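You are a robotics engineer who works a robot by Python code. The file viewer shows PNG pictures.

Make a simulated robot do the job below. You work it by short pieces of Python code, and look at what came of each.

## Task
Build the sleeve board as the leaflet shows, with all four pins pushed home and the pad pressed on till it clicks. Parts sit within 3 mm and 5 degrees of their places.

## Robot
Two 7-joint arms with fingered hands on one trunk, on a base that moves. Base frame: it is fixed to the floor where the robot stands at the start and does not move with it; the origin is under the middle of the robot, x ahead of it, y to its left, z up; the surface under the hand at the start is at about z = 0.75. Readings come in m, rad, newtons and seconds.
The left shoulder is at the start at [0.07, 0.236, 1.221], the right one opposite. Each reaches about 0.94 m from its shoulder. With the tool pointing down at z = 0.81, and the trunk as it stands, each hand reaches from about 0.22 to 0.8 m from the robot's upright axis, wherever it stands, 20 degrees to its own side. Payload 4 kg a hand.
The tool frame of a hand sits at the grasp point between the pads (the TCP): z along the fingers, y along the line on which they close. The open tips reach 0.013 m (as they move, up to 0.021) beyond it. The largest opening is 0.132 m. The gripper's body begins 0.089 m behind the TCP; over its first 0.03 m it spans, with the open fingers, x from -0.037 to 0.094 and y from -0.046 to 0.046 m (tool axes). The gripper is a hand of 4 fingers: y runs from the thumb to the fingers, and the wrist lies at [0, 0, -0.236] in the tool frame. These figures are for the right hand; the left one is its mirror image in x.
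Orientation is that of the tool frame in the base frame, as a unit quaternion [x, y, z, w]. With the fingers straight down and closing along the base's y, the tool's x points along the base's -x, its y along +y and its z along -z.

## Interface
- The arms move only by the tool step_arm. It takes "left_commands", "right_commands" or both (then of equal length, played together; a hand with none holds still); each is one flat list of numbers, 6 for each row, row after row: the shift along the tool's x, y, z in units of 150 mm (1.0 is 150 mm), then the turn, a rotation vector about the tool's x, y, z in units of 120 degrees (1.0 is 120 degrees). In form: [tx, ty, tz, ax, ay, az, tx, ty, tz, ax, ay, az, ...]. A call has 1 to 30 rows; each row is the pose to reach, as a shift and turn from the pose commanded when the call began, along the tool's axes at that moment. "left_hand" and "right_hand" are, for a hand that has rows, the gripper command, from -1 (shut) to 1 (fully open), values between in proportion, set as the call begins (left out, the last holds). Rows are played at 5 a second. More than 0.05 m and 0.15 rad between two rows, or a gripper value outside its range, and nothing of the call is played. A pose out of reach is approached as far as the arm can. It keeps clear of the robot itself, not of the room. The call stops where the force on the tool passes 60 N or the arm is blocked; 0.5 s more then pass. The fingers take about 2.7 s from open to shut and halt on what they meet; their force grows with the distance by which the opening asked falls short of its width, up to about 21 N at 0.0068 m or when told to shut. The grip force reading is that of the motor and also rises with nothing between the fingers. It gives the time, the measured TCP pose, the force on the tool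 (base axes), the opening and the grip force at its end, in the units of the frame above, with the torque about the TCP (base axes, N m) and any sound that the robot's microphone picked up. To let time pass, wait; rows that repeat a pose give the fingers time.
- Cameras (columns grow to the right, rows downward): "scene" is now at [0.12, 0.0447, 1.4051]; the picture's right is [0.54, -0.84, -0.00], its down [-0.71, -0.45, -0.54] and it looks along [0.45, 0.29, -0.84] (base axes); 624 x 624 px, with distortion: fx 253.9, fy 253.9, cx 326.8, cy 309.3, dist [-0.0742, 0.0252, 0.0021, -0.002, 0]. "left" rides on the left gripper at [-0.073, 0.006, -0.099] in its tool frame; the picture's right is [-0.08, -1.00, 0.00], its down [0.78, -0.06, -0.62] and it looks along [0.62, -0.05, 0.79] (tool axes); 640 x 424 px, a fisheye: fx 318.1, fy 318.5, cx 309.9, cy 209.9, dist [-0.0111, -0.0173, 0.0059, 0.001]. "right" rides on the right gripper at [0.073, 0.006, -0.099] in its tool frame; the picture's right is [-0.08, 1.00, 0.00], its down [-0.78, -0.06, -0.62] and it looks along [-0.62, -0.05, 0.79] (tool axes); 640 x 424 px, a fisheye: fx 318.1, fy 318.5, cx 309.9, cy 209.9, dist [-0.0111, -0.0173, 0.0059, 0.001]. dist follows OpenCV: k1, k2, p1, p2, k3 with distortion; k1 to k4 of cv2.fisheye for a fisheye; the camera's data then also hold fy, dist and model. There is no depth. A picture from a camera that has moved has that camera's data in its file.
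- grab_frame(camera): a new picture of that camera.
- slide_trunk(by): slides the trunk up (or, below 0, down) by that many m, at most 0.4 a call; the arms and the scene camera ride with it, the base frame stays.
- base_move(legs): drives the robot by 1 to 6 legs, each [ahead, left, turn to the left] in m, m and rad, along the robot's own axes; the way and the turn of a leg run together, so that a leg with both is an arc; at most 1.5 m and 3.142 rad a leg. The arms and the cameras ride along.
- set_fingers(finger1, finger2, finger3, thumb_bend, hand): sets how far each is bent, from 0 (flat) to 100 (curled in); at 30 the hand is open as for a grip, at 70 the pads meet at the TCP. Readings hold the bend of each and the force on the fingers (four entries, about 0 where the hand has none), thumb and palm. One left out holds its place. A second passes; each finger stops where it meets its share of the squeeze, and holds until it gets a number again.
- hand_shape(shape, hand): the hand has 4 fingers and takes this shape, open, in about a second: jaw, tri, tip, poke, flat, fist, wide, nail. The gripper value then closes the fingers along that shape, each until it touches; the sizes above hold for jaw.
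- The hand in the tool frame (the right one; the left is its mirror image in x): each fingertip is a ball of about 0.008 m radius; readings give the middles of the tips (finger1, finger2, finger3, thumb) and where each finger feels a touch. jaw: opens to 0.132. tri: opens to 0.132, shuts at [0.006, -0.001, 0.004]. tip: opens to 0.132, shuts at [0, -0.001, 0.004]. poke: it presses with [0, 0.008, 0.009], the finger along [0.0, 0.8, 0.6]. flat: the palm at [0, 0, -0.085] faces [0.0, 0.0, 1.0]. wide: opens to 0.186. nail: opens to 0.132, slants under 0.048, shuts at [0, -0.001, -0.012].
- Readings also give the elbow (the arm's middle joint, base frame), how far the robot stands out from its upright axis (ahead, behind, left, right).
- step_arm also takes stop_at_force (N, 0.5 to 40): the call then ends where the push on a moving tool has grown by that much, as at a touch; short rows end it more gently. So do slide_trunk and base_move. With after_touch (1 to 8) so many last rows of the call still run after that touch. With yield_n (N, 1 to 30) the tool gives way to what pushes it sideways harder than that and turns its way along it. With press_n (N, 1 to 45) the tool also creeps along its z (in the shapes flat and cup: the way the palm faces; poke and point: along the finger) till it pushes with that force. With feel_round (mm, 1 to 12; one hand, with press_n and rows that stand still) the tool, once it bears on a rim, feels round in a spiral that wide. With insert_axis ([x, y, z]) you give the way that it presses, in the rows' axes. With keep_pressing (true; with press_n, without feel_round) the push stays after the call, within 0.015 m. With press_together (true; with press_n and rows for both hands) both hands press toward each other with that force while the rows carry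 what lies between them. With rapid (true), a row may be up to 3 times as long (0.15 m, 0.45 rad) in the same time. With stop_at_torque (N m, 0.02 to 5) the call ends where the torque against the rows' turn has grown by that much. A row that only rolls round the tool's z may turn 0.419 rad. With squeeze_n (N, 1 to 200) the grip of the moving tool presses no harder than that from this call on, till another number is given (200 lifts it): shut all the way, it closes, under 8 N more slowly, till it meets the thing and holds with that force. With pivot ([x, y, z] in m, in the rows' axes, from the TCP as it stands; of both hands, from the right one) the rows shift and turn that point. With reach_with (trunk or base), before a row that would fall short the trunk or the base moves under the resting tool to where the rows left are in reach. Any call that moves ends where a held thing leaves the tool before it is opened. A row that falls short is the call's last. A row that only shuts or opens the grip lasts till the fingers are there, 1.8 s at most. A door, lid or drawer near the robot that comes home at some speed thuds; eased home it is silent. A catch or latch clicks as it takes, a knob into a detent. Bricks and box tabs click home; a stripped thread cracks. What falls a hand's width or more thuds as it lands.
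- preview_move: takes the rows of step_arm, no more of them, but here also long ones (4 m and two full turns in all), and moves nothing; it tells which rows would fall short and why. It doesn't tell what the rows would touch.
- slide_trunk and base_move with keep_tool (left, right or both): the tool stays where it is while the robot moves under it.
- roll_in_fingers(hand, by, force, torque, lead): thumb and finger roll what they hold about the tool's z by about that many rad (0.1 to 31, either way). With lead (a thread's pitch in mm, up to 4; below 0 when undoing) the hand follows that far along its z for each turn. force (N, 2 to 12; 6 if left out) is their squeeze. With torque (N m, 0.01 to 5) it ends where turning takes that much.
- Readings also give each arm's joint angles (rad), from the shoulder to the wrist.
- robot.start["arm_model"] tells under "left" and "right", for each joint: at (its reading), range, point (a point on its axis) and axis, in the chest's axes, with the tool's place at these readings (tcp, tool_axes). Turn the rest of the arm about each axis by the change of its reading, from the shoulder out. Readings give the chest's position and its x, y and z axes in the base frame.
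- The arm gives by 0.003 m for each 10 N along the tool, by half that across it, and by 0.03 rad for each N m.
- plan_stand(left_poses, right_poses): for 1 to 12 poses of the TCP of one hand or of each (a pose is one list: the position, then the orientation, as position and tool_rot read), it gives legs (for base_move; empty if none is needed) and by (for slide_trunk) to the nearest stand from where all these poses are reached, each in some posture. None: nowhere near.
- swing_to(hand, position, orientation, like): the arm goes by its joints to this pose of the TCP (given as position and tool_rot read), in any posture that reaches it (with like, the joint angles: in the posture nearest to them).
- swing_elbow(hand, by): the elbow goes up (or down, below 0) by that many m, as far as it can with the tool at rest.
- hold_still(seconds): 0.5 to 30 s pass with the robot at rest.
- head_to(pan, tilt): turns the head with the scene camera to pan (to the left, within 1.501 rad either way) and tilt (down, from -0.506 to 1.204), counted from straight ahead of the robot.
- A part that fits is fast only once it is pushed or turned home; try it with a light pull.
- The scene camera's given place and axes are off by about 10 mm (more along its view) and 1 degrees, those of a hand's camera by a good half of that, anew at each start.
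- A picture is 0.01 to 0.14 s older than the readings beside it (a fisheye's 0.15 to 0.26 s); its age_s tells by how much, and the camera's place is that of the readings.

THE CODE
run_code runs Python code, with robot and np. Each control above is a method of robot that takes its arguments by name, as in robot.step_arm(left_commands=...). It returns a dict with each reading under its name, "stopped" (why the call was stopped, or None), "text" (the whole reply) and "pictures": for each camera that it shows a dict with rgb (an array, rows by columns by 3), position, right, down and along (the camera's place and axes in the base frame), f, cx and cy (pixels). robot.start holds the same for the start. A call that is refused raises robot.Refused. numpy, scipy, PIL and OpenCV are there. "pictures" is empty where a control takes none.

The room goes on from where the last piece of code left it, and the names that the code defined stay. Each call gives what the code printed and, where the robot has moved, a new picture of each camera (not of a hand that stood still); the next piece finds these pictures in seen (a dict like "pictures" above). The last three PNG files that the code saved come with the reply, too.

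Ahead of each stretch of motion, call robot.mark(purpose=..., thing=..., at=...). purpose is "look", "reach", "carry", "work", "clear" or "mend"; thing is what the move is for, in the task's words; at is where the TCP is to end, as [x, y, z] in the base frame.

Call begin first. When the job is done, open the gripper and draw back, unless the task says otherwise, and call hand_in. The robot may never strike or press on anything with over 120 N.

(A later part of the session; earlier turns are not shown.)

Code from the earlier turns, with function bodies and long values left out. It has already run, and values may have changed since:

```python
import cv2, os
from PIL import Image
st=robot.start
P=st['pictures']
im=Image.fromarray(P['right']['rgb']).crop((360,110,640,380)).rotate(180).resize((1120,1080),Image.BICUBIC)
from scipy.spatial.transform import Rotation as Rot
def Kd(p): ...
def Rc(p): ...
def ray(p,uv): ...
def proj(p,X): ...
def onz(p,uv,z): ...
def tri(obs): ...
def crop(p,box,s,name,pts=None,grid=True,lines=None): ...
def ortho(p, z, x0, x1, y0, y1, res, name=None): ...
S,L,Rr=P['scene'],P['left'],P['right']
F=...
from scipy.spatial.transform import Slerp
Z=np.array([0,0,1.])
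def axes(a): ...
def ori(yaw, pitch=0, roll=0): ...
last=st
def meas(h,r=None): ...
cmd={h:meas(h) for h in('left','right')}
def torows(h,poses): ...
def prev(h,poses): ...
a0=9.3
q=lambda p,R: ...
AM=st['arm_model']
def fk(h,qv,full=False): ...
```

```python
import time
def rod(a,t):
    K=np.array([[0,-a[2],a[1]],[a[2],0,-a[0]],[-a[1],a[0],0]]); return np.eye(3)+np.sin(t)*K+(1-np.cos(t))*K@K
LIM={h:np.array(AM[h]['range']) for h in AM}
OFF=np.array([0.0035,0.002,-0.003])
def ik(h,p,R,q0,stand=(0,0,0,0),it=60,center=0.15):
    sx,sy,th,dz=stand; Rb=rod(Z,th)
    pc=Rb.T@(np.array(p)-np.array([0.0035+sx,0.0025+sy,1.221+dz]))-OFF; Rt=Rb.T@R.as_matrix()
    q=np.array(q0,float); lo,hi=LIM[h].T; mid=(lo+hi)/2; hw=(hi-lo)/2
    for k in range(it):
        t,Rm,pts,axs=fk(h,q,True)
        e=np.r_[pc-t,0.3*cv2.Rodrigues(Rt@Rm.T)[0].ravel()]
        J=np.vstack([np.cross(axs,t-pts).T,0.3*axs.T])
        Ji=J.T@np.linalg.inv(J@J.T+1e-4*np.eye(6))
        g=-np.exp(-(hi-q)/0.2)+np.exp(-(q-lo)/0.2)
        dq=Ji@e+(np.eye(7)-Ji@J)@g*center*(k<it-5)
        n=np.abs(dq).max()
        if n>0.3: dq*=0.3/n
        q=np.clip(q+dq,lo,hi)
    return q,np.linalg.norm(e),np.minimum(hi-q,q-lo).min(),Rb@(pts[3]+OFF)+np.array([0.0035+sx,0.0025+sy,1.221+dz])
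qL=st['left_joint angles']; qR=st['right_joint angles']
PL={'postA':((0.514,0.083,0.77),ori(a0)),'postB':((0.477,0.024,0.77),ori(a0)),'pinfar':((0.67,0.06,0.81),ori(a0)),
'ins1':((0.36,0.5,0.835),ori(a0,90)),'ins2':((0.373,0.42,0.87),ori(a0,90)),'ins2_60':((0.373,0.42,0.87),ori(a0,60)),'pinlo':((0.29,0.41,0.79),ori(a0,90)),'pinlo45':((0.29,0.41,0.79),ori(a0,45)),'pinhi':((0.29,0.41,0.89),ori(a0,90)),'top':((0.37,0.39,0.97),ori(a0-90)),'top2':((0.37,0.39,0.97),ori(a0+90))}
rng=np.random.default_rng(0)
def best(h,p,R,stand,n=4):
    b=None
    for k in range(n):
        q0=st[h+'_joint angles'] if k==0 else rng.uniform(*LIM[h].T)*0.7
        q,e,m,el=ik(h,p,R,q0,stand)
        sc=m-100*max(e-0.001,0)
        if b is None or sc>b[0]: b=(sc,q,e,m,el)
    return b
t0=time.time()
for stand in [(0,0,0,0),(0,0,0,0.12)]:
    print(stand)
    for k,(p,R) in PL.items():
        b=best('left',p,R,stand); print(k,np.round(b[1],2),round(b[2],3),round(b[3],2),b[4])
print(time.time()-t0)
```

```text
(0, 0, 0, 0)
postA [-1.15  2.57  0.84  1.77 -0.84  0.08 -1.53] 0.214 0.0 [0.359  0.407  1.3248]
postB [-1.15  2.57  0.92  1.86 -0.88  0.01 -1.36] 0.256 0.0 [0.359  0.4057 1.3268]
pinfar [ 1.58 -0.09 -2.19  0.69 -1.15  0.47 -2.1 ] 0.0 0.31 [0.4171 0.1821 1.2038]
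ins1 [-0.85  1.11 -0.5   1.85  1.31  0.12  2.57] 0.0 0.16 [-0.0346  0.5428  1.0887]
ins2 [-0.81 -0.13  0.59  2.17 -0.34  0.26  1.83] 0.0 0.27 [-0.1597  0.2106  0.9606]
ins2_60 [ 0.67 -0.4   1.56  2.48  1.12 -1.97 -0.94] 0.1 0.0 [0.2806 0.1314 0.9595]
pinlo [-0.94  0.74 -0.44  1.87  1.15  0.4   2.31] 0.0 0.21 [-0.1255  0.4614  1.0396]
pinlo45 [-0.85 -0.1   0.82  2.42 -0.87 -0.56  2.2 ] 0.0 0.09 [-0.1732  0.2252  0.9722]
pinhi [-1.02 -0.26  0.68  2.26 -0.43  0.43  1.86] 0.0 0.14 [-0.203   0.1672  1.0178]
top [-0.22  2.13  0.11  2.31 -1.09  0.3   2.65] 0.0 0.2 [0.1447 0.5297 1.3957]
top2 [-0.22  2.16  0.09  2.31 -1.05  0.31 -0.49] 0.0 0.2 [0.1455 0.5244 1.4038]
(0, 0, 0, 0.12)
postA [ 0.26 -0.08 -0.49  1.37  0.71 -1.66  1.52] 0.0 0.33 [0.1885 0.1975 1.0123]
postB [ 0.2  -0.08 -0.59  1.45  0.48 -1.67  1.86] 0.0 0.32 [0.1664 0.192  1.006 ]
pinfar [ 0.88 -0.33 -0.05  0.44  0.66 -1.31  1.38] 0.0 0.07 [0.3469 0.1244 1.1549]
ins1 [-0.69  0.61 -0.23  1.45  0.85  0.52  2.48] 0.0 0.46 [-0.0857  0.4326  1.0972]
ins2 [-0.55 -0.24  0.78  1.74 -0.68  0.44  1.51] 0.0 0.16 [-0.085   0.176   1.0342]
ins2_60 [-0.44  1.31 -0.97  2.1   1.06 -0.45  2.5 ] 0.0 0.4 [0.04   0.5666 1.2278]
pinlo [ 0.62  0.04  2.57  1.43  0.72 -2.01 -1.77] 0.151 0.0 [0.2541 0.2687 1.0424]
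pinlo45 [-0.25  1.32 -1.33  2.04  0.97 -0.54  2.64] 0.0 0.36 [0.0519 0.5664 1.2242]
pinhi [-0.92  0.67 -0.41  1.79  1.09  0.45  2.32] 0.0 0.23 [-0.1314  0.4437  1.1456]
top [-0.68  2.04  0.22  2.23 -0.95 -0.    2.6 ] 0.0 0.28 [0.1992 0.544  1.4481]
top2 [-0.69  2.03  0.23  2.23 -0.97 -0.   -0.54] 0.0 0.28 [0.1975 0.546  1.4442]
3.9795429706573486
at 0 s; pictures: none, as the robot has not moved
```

```python
qq=lambda p,R:[float(x) for x in list(p)+list(R.as_quat())]
for k,(p,R) in PL.items():
    r=robot.plan_stand(left_poses=[qq(p,R)]); print(k,r['legs'],r['by'])
for k in ('postA','postB','pinfar'):
    print(k); prev('left',[((0.45,0.25,1.0),ori(a0)),(np.array(PL[k][0])+[0,0,0.1],ori(a0)),PL[k]])
```

```text
postA [] 0.0
postB [] 0.0
pinfar [[0.0, 0.0, -0.262]] -0.1
ins1 [] 0.0
ins2 [] 0.0
ins2_60 [] 0.0
pinlo [] 0.0
pinlo45 [] 0.0
pinhi [] 0.0
top [] 0.0
top2 [] 0.0
postA
left hand would fall short: row 2, 3 (row 2: joint 1, 2 at its end (1 is at the shoulder); short by 0.106 m and 0.0 rad; another posture of the arm reaches the last pose; with reach_with the robot looks for a place from which the rows are in reach)
left fingertips at the last pose, as now bent (base frame): [[0.523, 0.158, 0.764], [0.501, 0.154, 0.764], [0.478, 0.151, 0.764], [0.525, 0.006, 0.765]]
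postB
left hand would fall short: row 2, 3 (row 2: joint 1, 2 at its end (1 is at the shoulder); short by 0.144 m and 0.0 rad; another posture of the arm reaches the last pose; with reach_with the robot looks for a place from which the rows are in reach)
left fingertips at the last pose, as now bent (base frame): [[0.486, 0.099, 0.764], [0.464, 0.095, 0.764], [0.441, 0.092, 0.764], [0.488, -0.053, 0.765]]
pinfar
left hand would fall short: row 2, 3 (row 2: joint 1, 2 at its end (1 is at the shoulder); short by 0.194 m and 0.0 rad; another posture of the arm reaches the last pose; with reach_with the robot looks for a place from which the rows are in reach)
left fingertips at the last pose, as now bent (base frame): [[0.679, 0.135, 0.804], [0.657, 0.131, 0.804], [0.634, 0.128, 0.804], [0.681, -0.017, 0.805]]
at 0 s; pictures: scene
```

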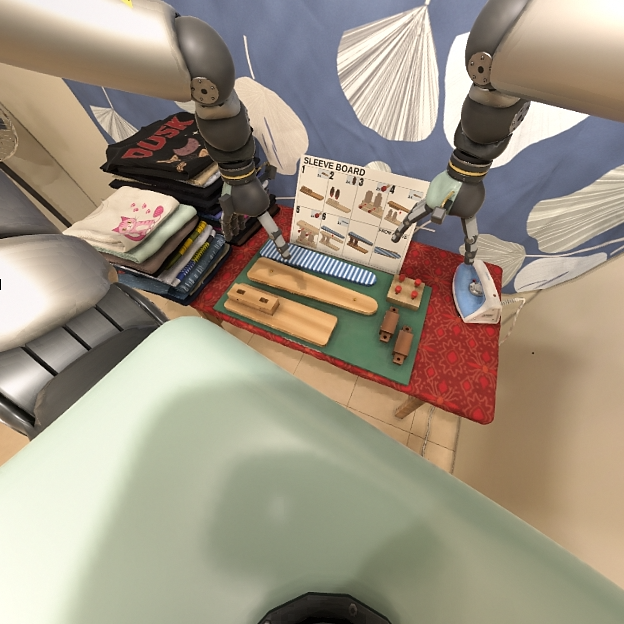

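```python
def sols(h,p,R,stand,n=25):
    out=[]
    for k in range(n):
        q0=rng.uniform(*LIM[h].T)*0.8
        q,e,m,el=ik(h,p,R,q0,stand,it=70,center=0.3)
        if e<0.001 and not any(np.abs(q-o[0]).max()<0.35 for o in out): out.append((q,m,el))
    return sorted(out,key=lambda o:-o[1])
PF={'postBf':((0.477,0.024,0.77),ori(a0+180)),'postB':((0.477,0.024,0.77),ori(a0)),'pinfar_f':((0.67,0.06,0.81),ori(a0+180)),'pinfar_90':((0.67,0.06,0.81),ori(a0-90)),'pinfar':((0.67,0.06,0.81),ori(a0)),'ins1':PL['ins1'],'ins2':PL['ins2'],'pinlo':PL['pinlo'],'pinhi':PL['pinhi']}
for stand in [(0,0,0,0)]:
    print(stand)
    for k,(p,R) in PF.items():
        for q_,m,el in sols('left',p,R,stand)[:4]: print(k,np.round(q_,2),round(m,2),np.round(el,2))
```

```text
(0, 0, 0, 0)
postBf [ 1.62  0.15 -2.09  1.65 -1.05  0.02  1.65] 0.41 [0.42 0.26 1.22]
postBf [ 0.25 -0.07 -0.55  1.73  0.19 -1.99 -1.02] 0.02 [0.18 0.2  0.89]
postB [ 1.63  0.15 -2.09  1.65 -1.05  0.02 -1.49] 0.41 [0.42 0.26 1.22]
postB [ 0.25 -0.06 -0.57  1.73  0.22 -1.99  2.1 ] 0.02 [0.19 0.2  0.89]
pinfar_f [ 1.59 -0.09 -2.22  0.71 -1.13  0.49  1.06] 0.31 [0.42 0.18 1.21]
pinfar_f [ 0.76 -0.2  -0.26  1.02  0.17 -1.8  -1.25] 0.2 [0.33 0.16 0.99]
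pinfar_f [ 0.83 -0.21 -0.4   0.9   0.75 -1.8  -1.73] 0.19 [0.34 0.15 1.01]
pinfar_f [ 0.82 -0.22  0.01  0.91 -0.73 -1.8  -0.53] 0.18 [0.34 0.16 1.01]
pinfar_90 [ 1.56 -0.09 -2.14  0.66 -1.19  0.44  2.57] 0.28 [0.42 0.18 1.2 ]
pinfar_90 [ 0.77 -0.2  -0.31  1.    0.36 -1.8   0.17] 0.2 [0.33 0.16 1.  ]
pinfar_90 [ 0.83 -0.21 -0.39  0.9   0.74 -1.8  -0.15] 0.19 [0.34 0.15 1.01]
pinfar_90 [ 0.77 -0.21 -0.11  1.   -0.33 -1.8   0.71] 0.19 [0.33 0.16 1.  ]
pinfar [ 1.59 -0.09 -2.22  0.71 -1.12  0.5  -2.07] 0.31 [0.42 0.18 1.21]
pinfar [ 0.79 -0.2  -0.35  0.96  0.55 -1.8   1.59] 0.2 [0.34 0.16 1.  ]
pinfar [ 0.76 -0.2  -0.21  1.02 -0.   -1.8   2.02] 0.2 [0.33 0.16 0.99]
pinfar [ 0.78 -0.22 -0.07  0.98 -0.45 -1.8   2.38] 0.18 [0.33 0.16 1.  ]
ins1 [-0.73 -0.01  0.74  1.94 -0.43  0.39  1.9 ] 0.39 [-0.14  0.26  0.94]
ins1 [-0.91  0.24  0.46  1.95  0.03  0.41  2.09] 0.25 [-0.17  0.33  0.99]
ins1 [-0.52 -0.17  1.01  1.91 -0.81  0.31  1.75] 0.23 [-0.08  0.2   0.91]
ins1 [-1.    0.92 -0.18  1.89  1.04  0.24  2.48] 0.15 [-0.09  0.51  1.08]
ins2 [-0.88 -0.01  0.47  2.18 -0.15  0.27  1.89] 0.27 [-0.18  0.25  0.98]
ins2 [-0.93  0.95 -0.36  2.13  1.12  0.12  2.23] 0.22 [-0.08  0.51  1.07]
ins2 [-1.03  0.54  0.04  2.16  0.6   0.23  2.1 ] 0.13 [-0.16  0.42  1.04]
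pinlo [-0.93 -0.14  0.53  1.94 -0.31  0.59  1.75] 0.22 [-0.19  0.21  0.99]
pinlo [-0.97  0.7  -0.39  1.87  1.1   0.42  2.3 ] 0.19 [-0.13  0.45  1.04]
pinlo [2.35 2.26 2.41 1.83 1.4  0.29 2.38] 0.07 [-0.08  0.49  1.04]
pinhi [-1.03 -0.24  0.66  2.26 -0.4   0.44  1.87] 0.12 [-0.21  0.17  1.02]
pinhi [-1.12  1.03 -0.49  2.21  1.38  0.27  2.23] 0.03 [-0.09  0.53  1.11]
at 0 s; pictures: none, as the robot has not moved
```

```python
qp=[0.5,-0.08,-0.4,1.3,0.5,-1.7,1.6]; qi=[-0.7,0.2,0.2,1.7,0.1,0.4,2.0]
SET=[('postB',(0.477,0.024,0.77),ori(a0),qp),('postBup',(0.477,0.024,0.85),ori(a0),qp),('pinfar',(0.67,0.06,0.81),ori(a0),qp),('pinfarUp',(0.67,0.06,0.87),ori(a0),qp),
('ins1',(0.36,0.5,0.88),ori(a0,90),qi),('ins2',(0.373,0.42,0.88),ori(a0,90),qi),('pinlo',(0.28,0.41,0.79),ori(a0,90),qi),('pinhi',(0.28,0.41,0.89),ori(a0,90),qi),('pinhi1',(0.27,0.49,0.89),ori(a0,90),qi)]
res=[]
t0=time.time()
for th in (0,-0.25,-0.5):
  for sx,sy in ((0,0),(-0.06,0),(0,-0.08),(-0.06,-0.08),(0.04,-0.04)):
    for dz in (0,0.06,0.12):
        ms=[]
        for k,p,R,q0 in SET:
            q_,e,m,el=ik('left',p,R,q0,(sx,sy,th,dz),it=40,center=0.3); ms.append(m if e<0.001 else -e)
        res.append((min(ms),th,sx,sy,dz,np.round(ms,2)))
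res.sort(key=lambda r:-r[0])
for r in res[:14]: print(r)
print([r for r in res if r[1:4]==(0,0,0)])
print(time.time()-t0)
```

```text
(np.float64(0.11172496701440005), 0, 0, 0, 0.12, array([0.32, 0.11, 0.19, 0.19, 0.37, 0.35, 0.35, 0.15, 0.23]))
(np.float64(0.1059524241032408), -0.25, -0.06, 0, 0.12, array([0.33, 0.11, 0.37, 0.36, 0.34, 0.32, 0.34, 0.14, 0.22]))
(np.float64(0.09106784073990415), 0, 0, -0.08, 0.12, array([0.31, 0.09, 0.27, 0.29, 0.44, 0.4 , 0.4 , 0.24, 0.3 ]))
(np.float64(0.0889303622175639), -0.25, -0.06, -0.08, 0.12, array([0.31, 0.09, 0.45, 0.31, 0.4 , 0.37, 0.38, 0.23, 0.28]))
(np.float64(0.07943802463084926), 0, 0.04, -0.04, 0.12, array([0.3 , 0.08, 0.25, 0.23, 0.34, 0.29, 0.31, 0.16, 0.23]))
(np.float64(0.06799797840223998), -0.5, 0, -0.08, 0.12, array([0.29, 0.07, 0.26, 0.1 , 0.26, 0.21, 0.29, 0.1 , 0.16]))
(np.float64(0.06760718285132472), -0.25, 0, -0.08, 0.12, array([0.29, 0.07, 0.35, 0.18, 0.32, 0.28, 0.31, 0.17, 0.23]))
(np.float64(0.06662324795298447), -0.5, -0.06, -0.08, 0.12, array([0.29, 0.07, 0.36, 0.19, 0.32, 0.28, 0.33, 0.16, 0.22]))
(np.float64(0.0665500125620817), -0.25, 0, 0, 0.12, array([0.3 , 0.08, 0.37, 0.21, 0.26, 0.21, 0.26, 0.07, 0.17]))
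(np.float64(0.06588421811184131), -0.25, 0.04, -0.04, 0.12, array([0.29, 0.07, 0.29, 0.12, 0.25, 0.19, 0.24, 0.09, 0.17]))
(np.float64(0.054918160405942995), -0.5, -0.06, 0, 0.12, array([0.29, 0.07, 0.39, 0.21, 0.27, 0.21, 0.29, 0.05, 0.15]))
(np.float64(-0.0019678783762512126), -0.5, 0.04, -0.04, 0.12, array([ 0.3 ,  0.08,  0.22,  0.07,  0.2 ,  0.12,  0.24, -0.  ,  0.1 ]))
(np.float64(-0.004393369517275745), 0, -0.06, -0.08, 0.06, array([ 0.19, -0.  ,  0.28,  0.26,  0.48,  0.45,  0.37,  0.29,  0.36]))
(np.float64(-0.012727079088519352), -0.5, 0, 0, 0.12, array([ 0.29,  0.06,  0.28,  0.11,  0.2 ,  0.12,  0.24, -0.01,  0.09]))
[(np.float64(0.11172496701440005), 0, 0, 0, 0.12, array([0.32, 0.11, 0.19, 0.19, 0.37, 0.35, 0.35, 0.15, 0.23])), (np.float64(-0.01531359381594553), 0, 0, 0, 0.06, array([ 0.16, -0.02,  0.19,  0.2 ,  0.32,  0.27,  0.21,  0.13,  0.24])), (np.float64(-0.07791056712857083), 0, 0, 0, 0, array([ 0.01, -0.08,  0.2 ,  0.06,  0.33,  0.24,  0.13,  0.11,  0.21]))]
12.071514368057251
at 0 s; pictures: none, as the robot has not moved
```

```python
qp=[1.62,0.15,-2.09,1.65,-1.05,0.02,1.65]; qi=[-0.7,1.0,-0.5,1.9,1.1,0.2,2.3]
SET=[('postB',(0.477,0.024,0.77),ori(a0+180),qp),('postBup',(0.477,0.024,0.9),ori(a0+180),qp),('pinfar',(0.67,0.06,0.81),ori(a0+180),qp),('pinfarUp',(0.67,0.06,0.87),ori(a0+180),qp),
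('ins1',(0.36,0.5,0.88),ori(a0,90),qi),('ins2',(0.373,0.42,0.88),ori(a0,90),qi),('pinlo',(0.28,0.41,0.79),ori(a0,90),qi),('pinhi',(0.28,0.41,0.89),ori(a0,90),qi),('pinhi1',(0.27,0.49,0.89),ori(a0,90),qi)]
for dz in (0,0.06,0.1):
    print(dz)
    Q={}
    for k,p,R,q0 in SET:
        q_,e,m,el=ik('left',p,R,q0,(0,0,0,dz),it=40,center=0.3); Q[k]=q_; print(k,np.round(q_,2),round(e,3),round(m,2),np.round(el,2))
    for s in np.linspace(0,1,7):
        t,Rm=fk('left',Q['postBup']*(1-s)+Q['ins1']*s); print('   ',np.round(t+[0,0,1.221+dz],2),np.round(Rm[:,2],2),np.round(Rm[:,1],2))
```

```text
0
postB [ 1.62  0.15 -2.09  1.65 -1.05  0.02  1.65] 0.0 0.41 [0.42 0.26 1.22]
postBup [ 1.97  0.17 -2.1   1.82 -1.03  0.28  1.78] 0.0 0.43 [0.4  0.27 1.34]
pinfar [ 1.59 -0.09 -2.22  0.71 -1.13  0.49  1.06] 0.0 0.31 [0.42 0.18 1.21]
pinfarUp [ 1.73 -0.05 -2.23  0.84 -1.14  0.56  1.12] 0.0 0.32 [0.42 0.19 1.25]
ins1 [-1.09  1.17 -0.28  2.01  1.3   0.09  2.53] 0.0 0.06 [-0.04  0.55  1.13]
ins2 [-0.95  0.98 -0.35  2.16  1.15  0.1   2.23] 0.0 0.2 [-0.07  0.52  1.08]
pinlo [-0.98  0.7  -0.4   1.87  1.12  0.44  2.31] 0.0 0.17 [-0.14  0.45  1.04]
pinhi [-1.14  1.03 -0.5   2.21  1.41  0.29  2.24] 0.0 0.01 [-0.09  0.53  1.11]
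pinhi1 [-1.15  0.62  0.2   2.14  0.84  0.47  2.41] 0.147 0.0 [-0.17  0.45  1.08]
    [0.47 0.02 0.9 ] [ 0. -0. -1.] [ 0.16 -0.99  0.  ]
    [ 0.36 -0.16  0.89] [-0.33 -0.65 -0.69] [ 0.46 -0.75  0.49]
    [ 0.38 -0.2   0.96] [-0.12 -0.98 -0.14] [ 0.88 -0.17  0.45]
    [ 0.48 -0.09  0.94] [ 0.43 -0.89  0.12] [0.89 0.44 0.08]
    [0.51 0.13 0.86] [ 0.86 -0.51  0.05] [ 0.51  0.84 -0.15]
    [0.44 0.35 0.83] [ 0.99 -0.09 -0.05] [ 0.09  0.99 -0.12]
    [0.35 0.5  0.88] [0.99 0.16 0.  ] [-0.16  0.99  0.  ]
0.06
postB [ 1.46  0.14 -2.07  1.52 -1.05 -0.08  1.54] 0.0 0.41 [0.42 0.26 1.23]
postBup [ 1.81  0.16 -2.1   1.76 -1.04  0.15  1.74] 0.0 0.42 [0.41 0.27 1.35]
pinfar [ 1.45 -0.17 -2.32  0.51 -1.04  0.55  1.04] 0.0 0.23 [0.41 0.16 1.22]
pinfarUp [ 1.59 -0.09 -2.22  0.71 -1.13  0.49  1.06] 0.0 0.31 [0.42 0.18 1.27]
ins1 [-0.95  0.88 -0.2   1.84  1.02  0.26  2.48] 0.0 0.2 [-0.09  0.5   1.12]
ins2 [-0.85  0.8  -0.35  1.96  1.02  0.22  2.25] 0.0 0.31 [-0.09  0.48  1.09]
pinlo [-0.88  0.52 -0.32  1.64  0.97  0.57  2.32] 0.0 0.27 [-0.14  0.4   1.06]
pinhi [-1.04  0.83 -0.45  2.01  1.23  0.36  2.29] 0.0 0.11 [-0.12  0.49  1.13]
pinhi1 [-1.15  0.9  -0.28  1.87  1.26  0.37  2.54] 0.0 0.01 [-0.12  0.51  1.16]
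    [0.47 0.02 0.9 ] [ 0. -0. -1.] [ 0.16 -0.99  0.  ]
    [ 0.35 -0.16  0.9 ] [-0.31 -0.62 -0.72] [ 0.47 -0.76  0.44]
    [ 0.37 -0.23  0.98] [-0.16 -0.97 -0.2 ] [ 0.88 -0.23  0.42]
    [ 0.47 -0.15  0.98] [ 0.34 -0.93  0.1 ] [0.93 0.35 0.07]
    [0.52 0.06 0.9 ] [ 0.8  -0.59  0.08] [ 0.6   0.78 -0.2 ]
    [0.46 0.3  0.84] [ 0.99 -0.15 -0.02] [ 0.15  0.97 -0.19]
    [0.35 0.5  0.88] [0.99 0.16 0.  ] [-0.16  0.99  0.  ]
0.1
postB [ 1.34  0.13 -2.04  1.41 -1.04 -0.14  1.45] 0.0 0.42 [0.41 0.26 1.23]
postBup [ 1.71  0.16 -2.1   1.7  -1.05  0.07  1.69] 0.0 0.42 [0.42 0.26 1.35]
pinfar [ 1.36 -0.24 -2.55  0.4  -0.87  0.7   1.17] 0.0 0.02 [0.39 0.14 1.22]
pinfarUp [ 1.49 -0.14 -2.26  0.58 -1.09  0.51  1.03] 0.0 0.27 [0.41 0.17 1.27]
ins1 [-0.86  0.75 -0.19  1.71  0.91  0.37  2.46] 0.0 0.3 [-0.1   0.47  1.13]
ins2 [-0.78  0.7  -0.35  1.82  0.95  0.3   2.27] 0.0 0.37 [-0.1   0.45  1.1 ]
pinlo [-0.8   0.42 -0.27  1.48  0.89  0.68  2.33] 0.0 0.35 [-0.13  0.37  1.07]
pinhi [-0.98  0.7  -0.4   1.87  1.12  0.44  2.31] 0.0 0.17 [-0.14  0.45  1.14]
pinhi1 [-1.06  0.73 -0.21  1.75  1.08  0.48  2.52] 0.0 0.09 [-0.14  0.47  1.16]
    [0.47 0.02 0.9 ] [ 0. -0. -1.] [ 0.16 -0.99  0.  ]
    [ 0.36 -0.17  0.91] [-0.29 -0.6  -0.74] [ 0.5  -0.76  0.42]
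    [ 0.37 -0.24  0.98] [-0.15 -0.96 -0.25] [ 0.89 -0.24  0.39]
    [ 0.47 -0.17  0.99] [ 0.33 -0.94  0.06] [0.94 0.33 0.06]
    [0.53 0.03 0.92] [ 0.78 -0.62  0.07] [ 0.62  0.76 -0.2 ]
    [0.47 0.28 0.85] [ 0.98 -0.18 -0.02] [ 0.17  0.96 -0.21]
    [0.35 0.5  0.88] [0.99 0.16 0.  ] [-0.16  0.99  0.  ]
at 0 s; pictures: none, as the robot has not moved
```

```python
for dz in (0,0.06,0.12,0.16):
    for nm,p,R in [('far R',(0.67,0.06,0.84),ori(a0)),('far L',(0.665,0.112,0.84),ori(a0)),('near R',(0.62,0.055,0.84),ori(a0)),('far R t15',(0.67,0.06,0.84),ori(a0,15)),('postB',(0.477,0.024,0.77),ori(a0)),('pinhi',(0.27,0.49,0.89),ori(a0,90))]:
        r=robot.plan_stand(left_poses=[qq(np.array(p)-[0,0,dz],R)]); print(dz,nm,r['legs'],r['by'])
qp=[0.5,-0.08,-0.4,1.3,0.5,-1.7,1.6]; qi=[-0.7,0.2,0.2,1.7,0.1,0.4,2.0]
dz=0.12
qa=ik('left',(0.477,0.024,0.83),ori(a0),qp,(0,0,0,dz))[0]; qb=ik('left',(0.36,0.5,0.88),ori(a0,90),qi,(0,0,0,dz))[0]
print(qa,qb)
for s in np.linspace(0,1,7):
    t,Rm=fk('left',qa*(1-s)+qb*s); print('   ',np.round(t+[0,0,1.221+dz],2),np.round(Rm[:,2],2),np.round(Rm[:,1],2))
```

```text
0 far R [[0.0, 0.0, -0.262]] -0.1
0 far L [[0.0, 0.0, -0.262]] 0.0
0 near R [[0.0, 0.0, -0.262]] 0.0
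0 far R t15 [[0.075, 0.0, 0.0]] 0.0
0 postB [] 0.0
0 pinhi [] 0.0
0.06 far R [[0.15, 0.0, 0.0]] 0.0
0.06 far L [[0.075, -0.075, 0.0]] 0.0
0.06 near R [[0.075, 0.0, 0.0]] 0.0
0.06 far R t15 [[0.075, 0.0, 0.0]] 0.0
0.06 postB [] 0.0
0.06 pinhi [] 0.0
0.12 far R [[0.15, 0.0, 0.0]] 0.0
0.12 far L [[0.15, 0.0, 0.0]] 0.0
0.12 near R [[0.075, -0.075, 0.0]] 0.0
0.12 far R t15 [[0.075, 0.0, 0.0]] 0.0
0.12 postB [] 0.0
0.12 pinhi [] 0.0
0.16 far R [[0.15, -0.075, 0.0]] 0.0
0.16 far L [[0.15, 0.0, 0.0]] 0.0
0.16 near R [[0.075, 0.0, 0.0]] -0.1
0.16 far R t15 [[0.075, 0.0, 0.0]] -0.1
0.16 postB [] -0.1
0.16 pinhi [] 0.0
[ 0.2458 -0.0294 -0.6591  1.5975  0.5012 -1.8443  1.8966] [-0.7842  0.2376  0.3822  1.6986  0.0425  0.5629  2.0265]
    [0.47 0.02 0.83] [ 0. -0. -1.] [-0.16  0.99 -0.  ]
    [0.5  0.09 0.78] [ 0.24 -0.01 -0.97] [-0.27  0.96 -0.08]
    [0.52 0.18 0.74] [ 0.47  0.05 -0.88] [-0.35  0.93 -0.13]
    [0.51 0.28 0.73] [ 0.67  0.16 -0.72] [-0.38  0.91 -0.15]
    [0.47 0.37 0.75] [ 0.83  0.24 -0.51] [-0.36  0.92 -0.14]
    [0.42 0.45 0.81] [ 0.93  0.26 -0.26] [-0.29  0.95 -0.09]
    [0.35 0.5  0.88] [0.99 0.16 0.  ] [-0.16  0.99  0.  ]
at 0 s; pictures: scene
```

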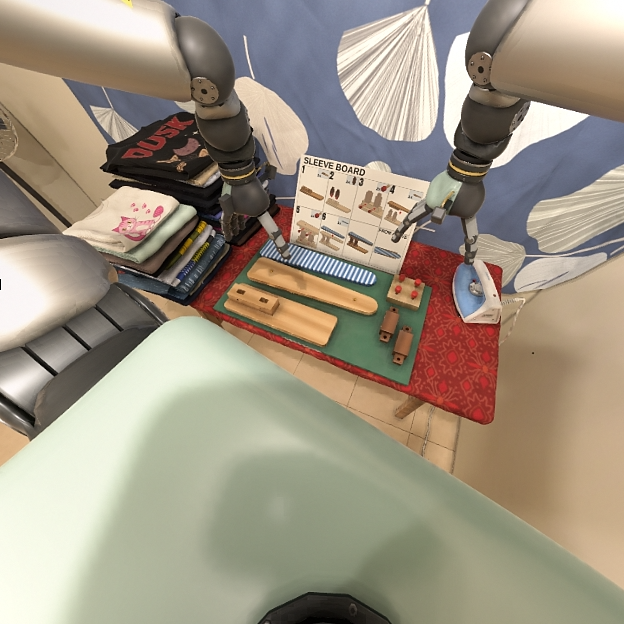

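```python
LOG=[]   # pictures with the hand pose they were taken from
def keep(r,tag,cams=None):
    for c,p in r['pictures'].items():
        if cams and c not in cams: continue
        e=dict(p); e['cam']=c; e['tag']=tag
        if c!='scene': e['tp'],e['tR']=meas(c,r)
        LOG.append(e); IM[tag+'_'+c]=e
IM={}
keep(st,'s0')
def show(r,hs=('left',)):
    print('t',r['time'],'stopped',r['stopped'],'sound',r.get('sound'))
    for h in hs:
        p,R=meas(h,r); pc,Rc_=cmd[h]
        print(h,p,'err',np.round((p-pc)*1000,1),np.round(np.degrees((R*Rc_.inv()).as_rotvec()),2),'F',r[h+'_ft_force'],'T',r[h+'_torque'],'gap',r[h+'_finger_gap'],'gf',r[h+'_gripper_force'],'\n  q',r[h+'_joint angles'],'ff',r[h+'_finger forces'])
def path(h,wps,vmax=0.035,wmax=0.12,n=None,ease=True):
    # smooth path through the waypoints, from the commanded pose
    ps=[cmd[h][0]]+[np.array(p,float) for p,R in wps]; Rs=[cmd[h][1]]+[R for p,R in wps]
    d=[max(np.linalg.norm(ps[i+1]-ps[i])/vmax,(Rs[i].inv()*Rs[i+1]).magnitude()/wmax,1e-3) for i in range(len(wps))]
    s=np.r_[0,np.cumsum(d)]
    from scipy.interpolate import PchipInterpolator
    from scipy.spatial.transform import RotationSpline
    fp=PchipInterpolator(s,np.array(ps)) ; fr=Slerp(s,Rot.concatenate(Rs))
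    if n is None: n=min(30,max(1,int(np.ceil(s[-1]+(2 if ease and s[-1]>1.5 else 0)))))
    vel=np.ones(n)
    if ease and n>=4: vel[0]=vel[-1]=0.35; vel[1]=vel[-2]=0.75
    t=np.cumsum(vel)/vel.sum()*s[-1]; t[-1]=s[-1]
    return [(fp(x),fr(min(x,s[-1]))) for x in t]
def play(tag,L=None,Rr=None,**kw):
    global last
    a={}
    if L is not None: a['left_commands']=torows('left',L)
    if Rr is not None: a['right_commands']=torows('right',Rr)
    r=robot.step_arm(**a,**kw); last=r
    for h,pl in(('left',L),('right',Rr)):
        if pl is not None:
            cmd[h]=(np.array(pl[-1][0]),pl[-1][1]) if not r['stopped'] and 'press_n' not in kw and 'yield_n' not in kw else meas(h,r)
    keep(r,tag); show(r,[h for h,pl in(('left',L),('right',Rr)) if pl is not None])
    return r
robot.mark(purpose='reach',thing='post',at=[0.49,0.09,0.89])
last=robot.slide_trunk(by=0.12); print(last['text'])
cmd={h:meas(h) for h in('left','right')}
W=[((0.40,-0.22,1.0),ori(a0,0,35))]
pl=path('right',W); prev('right',pl)
```

```text
time: 2.0
left_position: [0.3957, 0.3995, 1.149]
left_tool_rot: [0.0, 1.0, -0.002, -0.001]
left_ft_force: [0.6, 0.5, 0.4]
left_torque: [0.01, 0.0, -0.01]
left_finger_gap: 0.132
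left_gripper_force: 0.0
left_shape: jaw
left_bend: [30.0, 30.0, 30.0, 30.0]
left_finger forces: [0.0, 0.0, 0.0, 0.1, 0.0, 0.0]
left_fingertips: [[-0.0223, 0.0738, 0.0046], [0.0014, 0.0738, 0.0054], [0.0225, 0.0741, 0.0052], [0.0004, -0.0758, 0.0043]]
left_joint angles: [-0.176, 2.173, 0.218, 2.204, -1.196, 0.468, -2.297]
left_elbow: [0.1339, 0.5162, 1.5359]
right_position: [0.5568, 0.0614, 1.1805]
right_tool_rot: [0.0, 1.0, -0.002, -0.002]
right_ft_force: [0.0, 0.2, 0.3]
right_torque: [-0.01, -0.03, 0.01]
right_finger_gap: 0.1318
right_gripper_force: 0.0
right_shape: jaw
right_bend: [30.0, 30.0, 30.0, 30.0]
right_finger forces: [0.1, 0.0, 0.0, 0.2, 0.0, 0.0]
right_fingertips: [[0.0234, 0.0743, 0.0046], [0.0003, 0.0738, 0.0057], [-0.0234, 0.0743, 0.0052], [0.0002, -0.0756, 0.0042]]
right_joint angles: [2.056, -0.091, -1.862, 1.173, -1.461, 0.572, 1.225]
right_elbow: [0.3773, -0.1728, 1.4942]
trunk travel left (down, up): [-0.82, 0.12]
robot x, y, heading: [0.0024, 0.001, -0.001]
stands out: [0.609, 0.288, 0.606, 0.296]
chest position: [0.0036, 0.0032, 1.3421]
chest axes: [[1.0, 0.0, -0.0036], [0.0, 1.0, -0.002], [0.0036, 0.002, 1.0]]
head pan, tilt: [0.569, 1.0]
every row is in reach
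right fingertips at the last pose, as now bent (base frame): [[0.366, -0.162, 1.038], [0.389, -0.159, 1.038], [0.411, -0.155, 1.038], [0.409, -0.279, 0.953]]
at 2 s; pictures: scene, right, left
```

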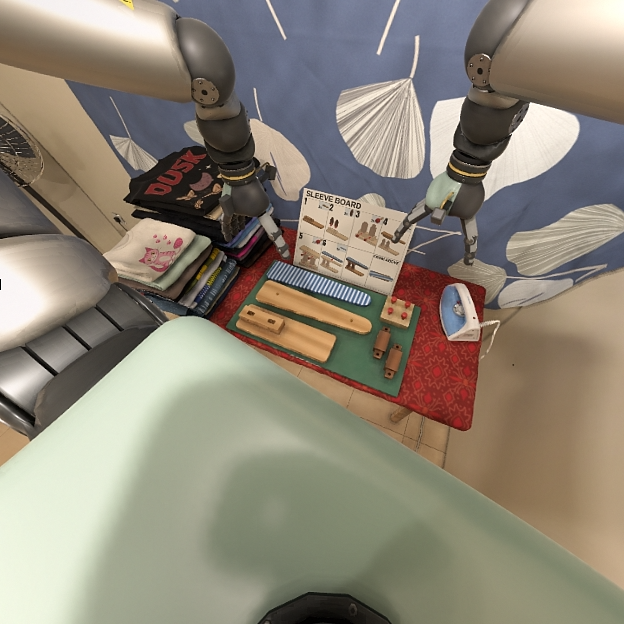

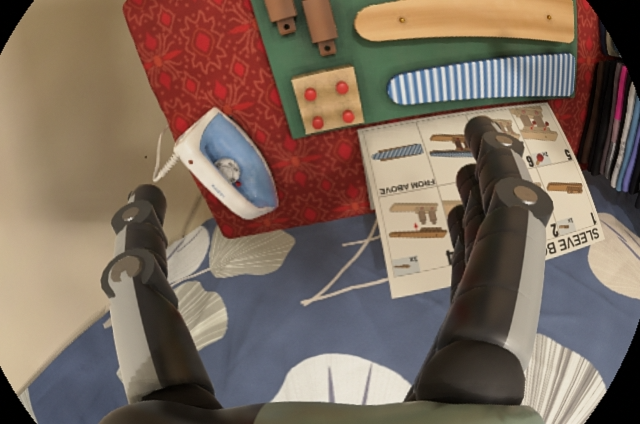

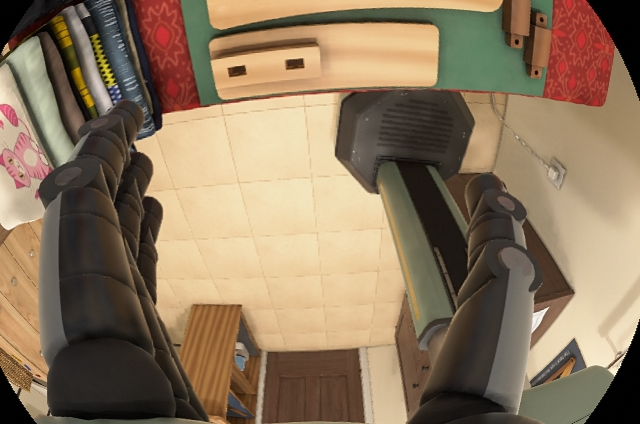

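```python
keep(last,'s1')
print(tri([(IM['s0_left'],(574,193)),(IM['s1_left'],(557,172))]))
print(onz(IM['s1_left'],(503,118),0.0),onz(IM['s1_left'],(500,160),0.0))
q_=last['right_joint angles']
for p,R in pl[::2]+pl[-1:]:
    q_,e,m,el=ik('right',p,R,q_,(0,0,0,0.12),it=10,center=0.05); print(np.round(q_,2),round(m,2),el)
im=Image.fromarray(IM['s1_right']['rgb']).crop((350,95,620,305)).rotate(180).resize((1350,1050),Image.BICUBIC); im.save('c.png')
```

```text
Traceback (most recent call last):
  File "code14", line 3, in <module>
    print(tri([(IM['s0_left'],(574,193)),(IM['s1_left'],(557,172))]))
                                          ~~^^^^^^^^^^^
KeyError: 's1_left'
at 2 s; pictures: none, as the robot has not moved
```

```python
def keepseen(tag):
    r=dict(last); r['pictures']=seen; keep(r,tag)
print(seen.keys())
if not seen:
    for c in('scene','left','right'): keep(robot.grab_frame(camera=c) ,'s1') 
else: keepseen('s1')
print(tri([(IM['s0_left'],(574,193)),(IM['s1_left'],(557,172))]))
print(onz(IM['s1_left'],(503,118),0.0),onz(IM['s1_left'],(500,160),0.0))
q_=last['right_joint angles']
for p,R in pl[::2]+pl[-1:]:
    q_,e,m,el=ik('right',p,R,q_,(0,0,0,0.12),it=10,center=0.05); print(np.round(q_,2),round(m,2),el)
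im=Image.fromarray(IM['s1_right']['rgb']).crop((350,95,620,305)).rotate(180).resize((1350,1050),Image.BICUBIC); im.save('c.png')
```

```text
dict_keys(['scene', 'right', 'left'])
(array([ 0.1091, -0.4955,  0.4899]), [array([ 0.9, -0.9]), array([-0.8,  0.8])])
[ 0.1117 -0.5383  0.    ] [-0.1108 -0.6114  0.    ]
[ 2.08 -0.05 -1.9   1.26 -1.39  0.6   1.27] 0.08 [ 0.38   -0.1879  1.4974]
[ 2.03  0.21 -1.85  1.59 -1.27  0.48  1.37] 0.2 [ 0.3868 -0.2772  1.484 ]
[ 1.97  0.47 -1.85  1.84 -1.16  0.39  1.37] 0.31 [ 0.3739 -0.3639  1.4569]
[ 1.92  0.72 -1.89  2.02 -1.06  0.32  1.27] 0.4 [ 0.3414 -0.4388  1.4244]
[ 1.86  0.95 -1.95  2.11 -0.98  0.3   1.09] 0.4 [ 0.292  -0.4997  1.3905]
[ 1.8   1.17 -2.02  2.12 -0.93  0.34  0.84] 0.39 [ 0.2339 -0.542   1.3607]
[ 1.76  1.27 -2.05  2.1  -0.91  0.39  0.7 ] 0.41 [ 0.2033 -0.5567  1.3476]
[ 1.75  1.27 -2.04  2.1  -0.91  0.38  0.69] 0.41 [ 0.2031 -0.5568  1.3469]
at 2 s; pictures: c.png
```

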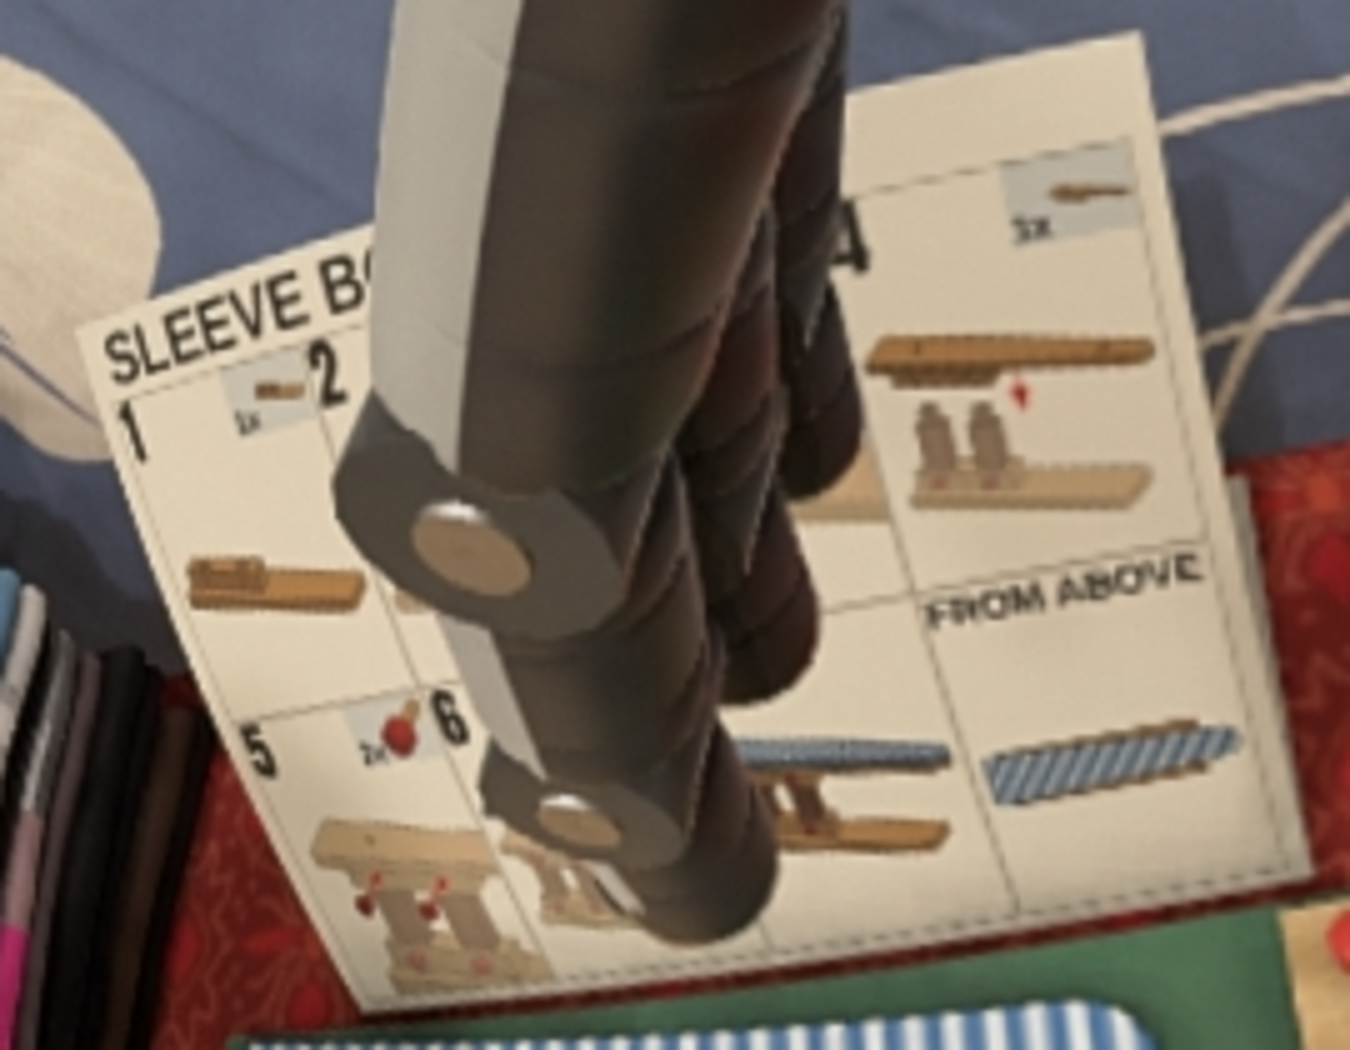

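```python
crop(IM['s0_scene'],(380,250,624,560),4,'a.png')
crop(IM['s1_left'],(420,60,640,330),4,'b.png')
ortho(IM['s0_scene'],0.0,-0.2,1.3,-1.0,0.6,0.002,'c.png')
```

```text
at 2 s; pictures: a.png, b.png, c.png
```

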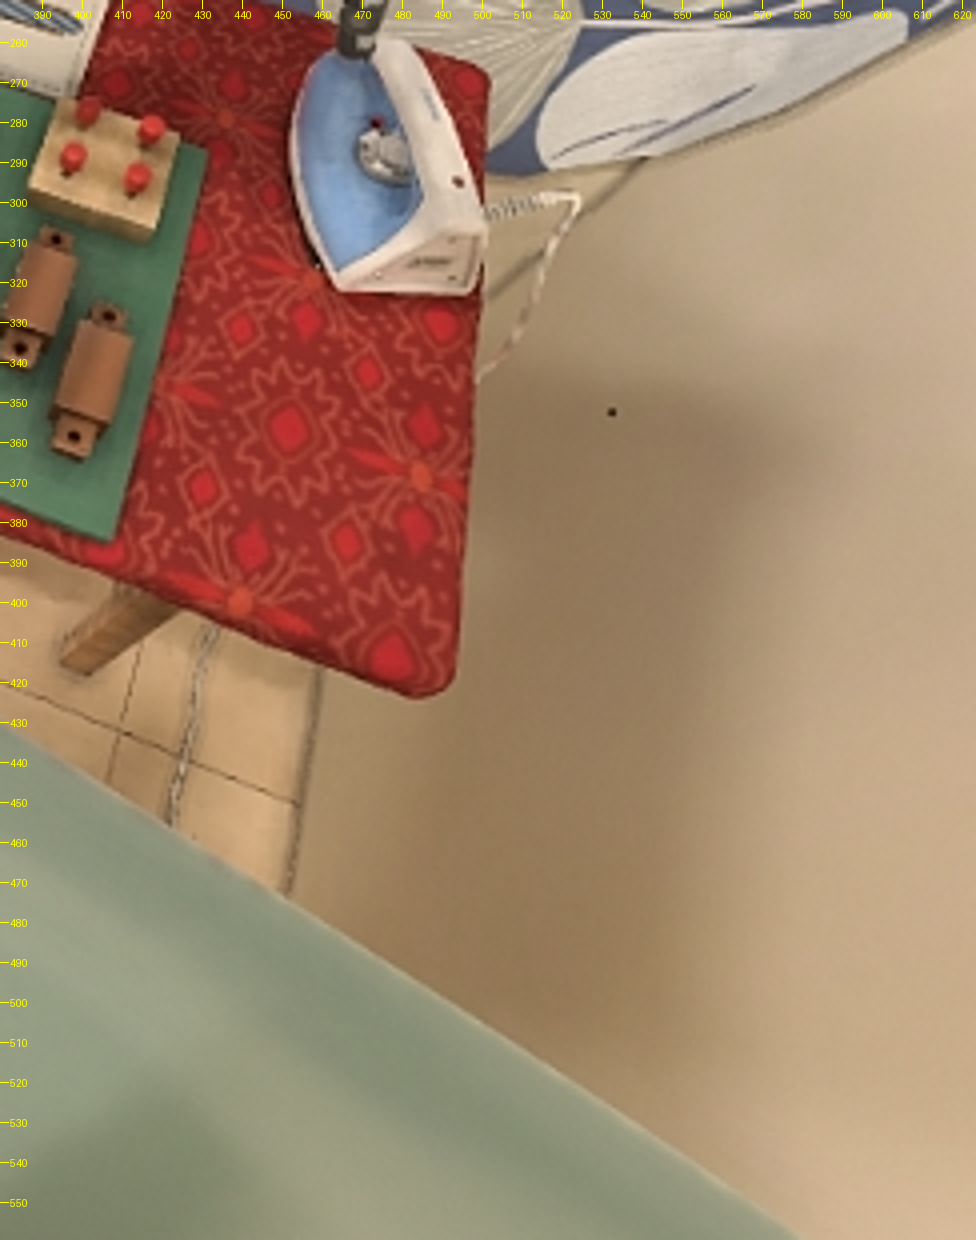

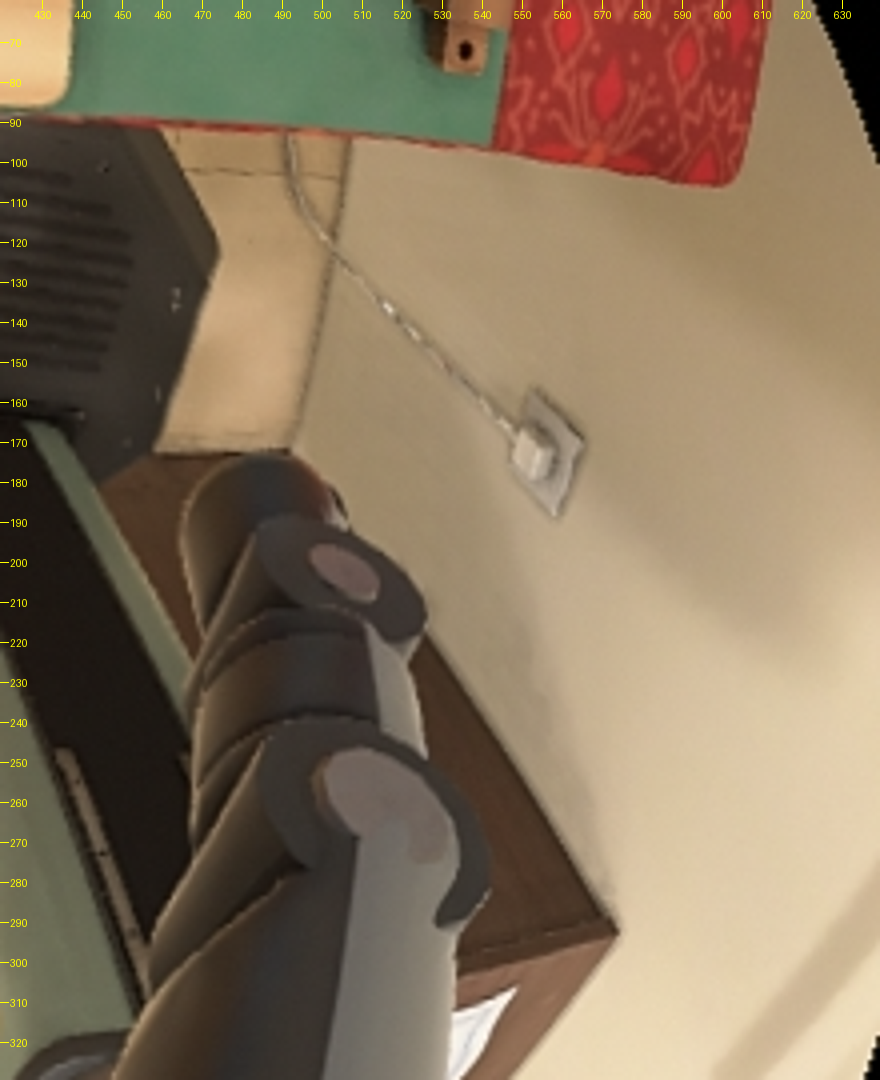

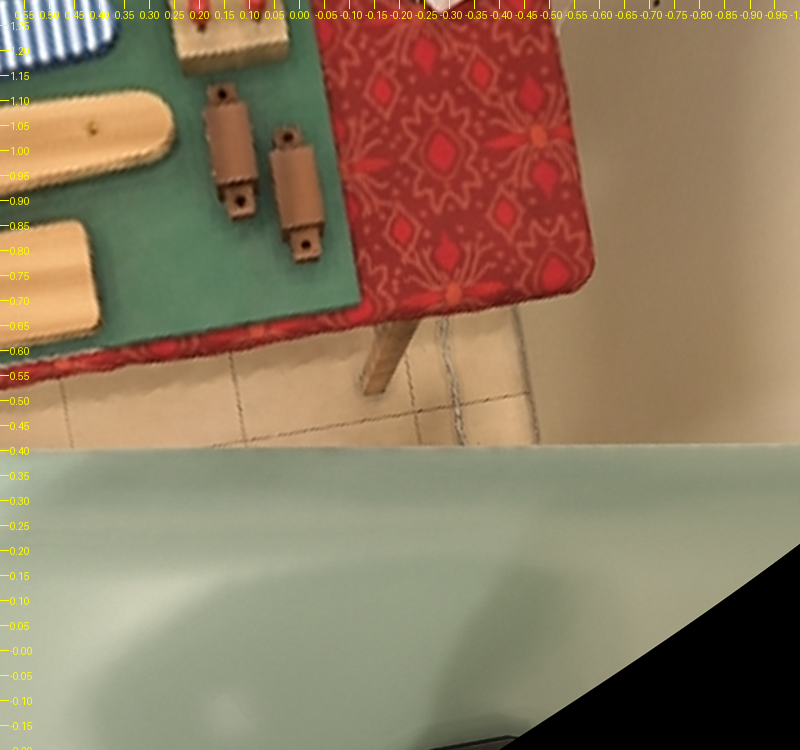

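```python
W=[((0.585,-0.17,1.04),ori(a0,0,0))]
pl=path('right',W); prev('right',pl)
robot.mark(purpose='clear',thing='posts',at=[0.585,-0.17,1.04])
r=play('s2',Rr=pl,right_hand=-0.9)
print(r['right_elbow'],r['stands out'])
for nm,p,R in [('far R',(0.67,0.06,0.84),ori(a0)),('far L',(0.665,0.112,0.84),ori(a0)),('near R',(0.62,0.055,0.84),ori(a0)),('postB',(0.477,0.024,0.77),ori(a0))]:
    r=robot.plan_stand(left_poses=[qq(np.array(p),R)]); print(nm,r['legs'],r['by'])
```

```text
every row is in reach
right fingertips at the last pose, as now bent (base frame): [[0.549, -0.102, 1.036], [0.572, -0.098, 1.036], [0.595, -0.095, 1.036], [0.596, -0.245, 1.036]]
t 5.2 stopped None sound None
right [ 0.5854 -0.171   1.0415] err [ 0.4 -1.   1.5] [ 0.22  0.13 -0.35] F [0.2, -0.5, -0.1] T [0.02, 0.01, 0.05] gap 0.0092 gf 0.1 
  q [1.953, 0.436, -2.15, 1.562, -1.157, 0.349, 0.941] ff [0.0, 0.1, 0.0, 0.0, 0.0, 0.0]
[0.3795, -0.3583, 1.4446] [0.636, 0.288, 0.605, 0.44]
far R [[0.15, 0.0, 0.0]] 0.0
far L [[0.075, 0.0, 0.0]] -0.1
near R [[0.075, -0.075, 0.0]] 0.0
postB [] 0.0
at 5 s; pictures: scene, right
```

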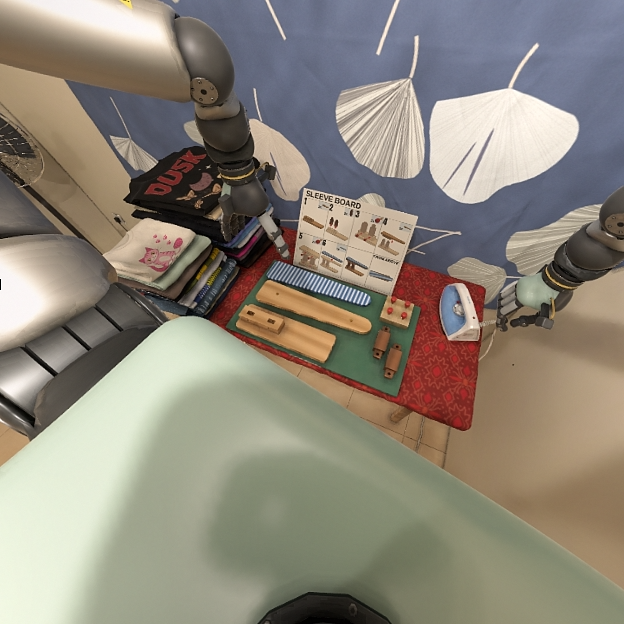

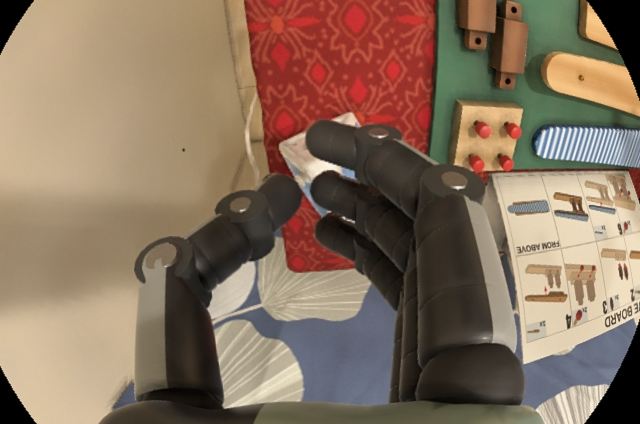

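```python
crop(IM['s2_right'],(440,0,600,110),8,'a.png')
crop(IM['s1_right'],(250,0,420,140),8,'b.png')
crop(IM['s2_right'],(440,90,560,190),10,'c.png')
```

```text
Traceback (most recent call last):
  File "code18", line 2, in <module>
    crop(IM['s2_right'],(440,0,600,110),8,'a.png')
         ~~^^^^^^^^^^^^
KeyError: 's2_right'
at 5 s; pictures: none, as the robot has not moved
```

```python
print(last['pictures'].keys())
def snap(tag,cams=('left',)):
    for c in cams:
        r=robot.grab_frame(camera=c)
        if c!='scene' and c+'_position' not in r: 
            r2=dict(last); r2['pictures']=r['pictures']; r=r2
        keep(r,tag,[c])
snap('s2',('right','left'))
print(robot.grab_frame(camera='right').keys())
crop(IM['s2_right'],(440,0,600,110),8,'a.png')
crop(IM['s1_right'],(250,0,420,140),8,'b.png')
crop(IM['s2_right'],(440,90,560,190),10,'c.png')
e=IM['s2_right']; print(e['tR'].inv().apply(e['position']-e['tp']), e['tR'].inv().as_matrix()@Rc(e))
for k in('s0_right','s1_right','s0_left','s1_left','s2_left'):
    e=IM[k]; print(k,e['tp'],e['tR'].inv().apply(e['position']-e['tp']), (e['tR'].inv().as_matrix()@Rc(e))[:,2])
```

```text
dict_keys([])
dict_keys(['stopped', 'text', 'taken', 'pictures'])
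[ 0.0741  0.0058 -0.0982] [[-0.0771 -0.7849 -0.6148]
 [ 0.997  -0.0602 -0.0482]
 [ 0.0008 -0.6167  0.7872]]
s0_right [0.5565 0.0617 1.0608] [ 0.0742  0.004  -0.0985] [-0.6147 -0.0454  0.7875]
s1_right [0.5568 0.0614 1.1805] [ 0.0723  0.005  -0.0983] [-0.6165 -0.0459  0.786 ]
s0_left [0.3945 0.3991 1.0304] [-0.0736  0.0028 -0.0983] [ 0.6141 -0.0456  0.7879]
s1_left [0.3957 0.3995 1.149 ] [-0.0736  0.0037 -0.0994] [ 0.613  -0.0469  0.7887]
s2_left [0.3952 0.3978 1.1501] [-0.0731  0.0041 -0.0985] [ 0.6143 -0.0478  0.7876]
at 5 s; pictures: a.png, b.png, c.png
```

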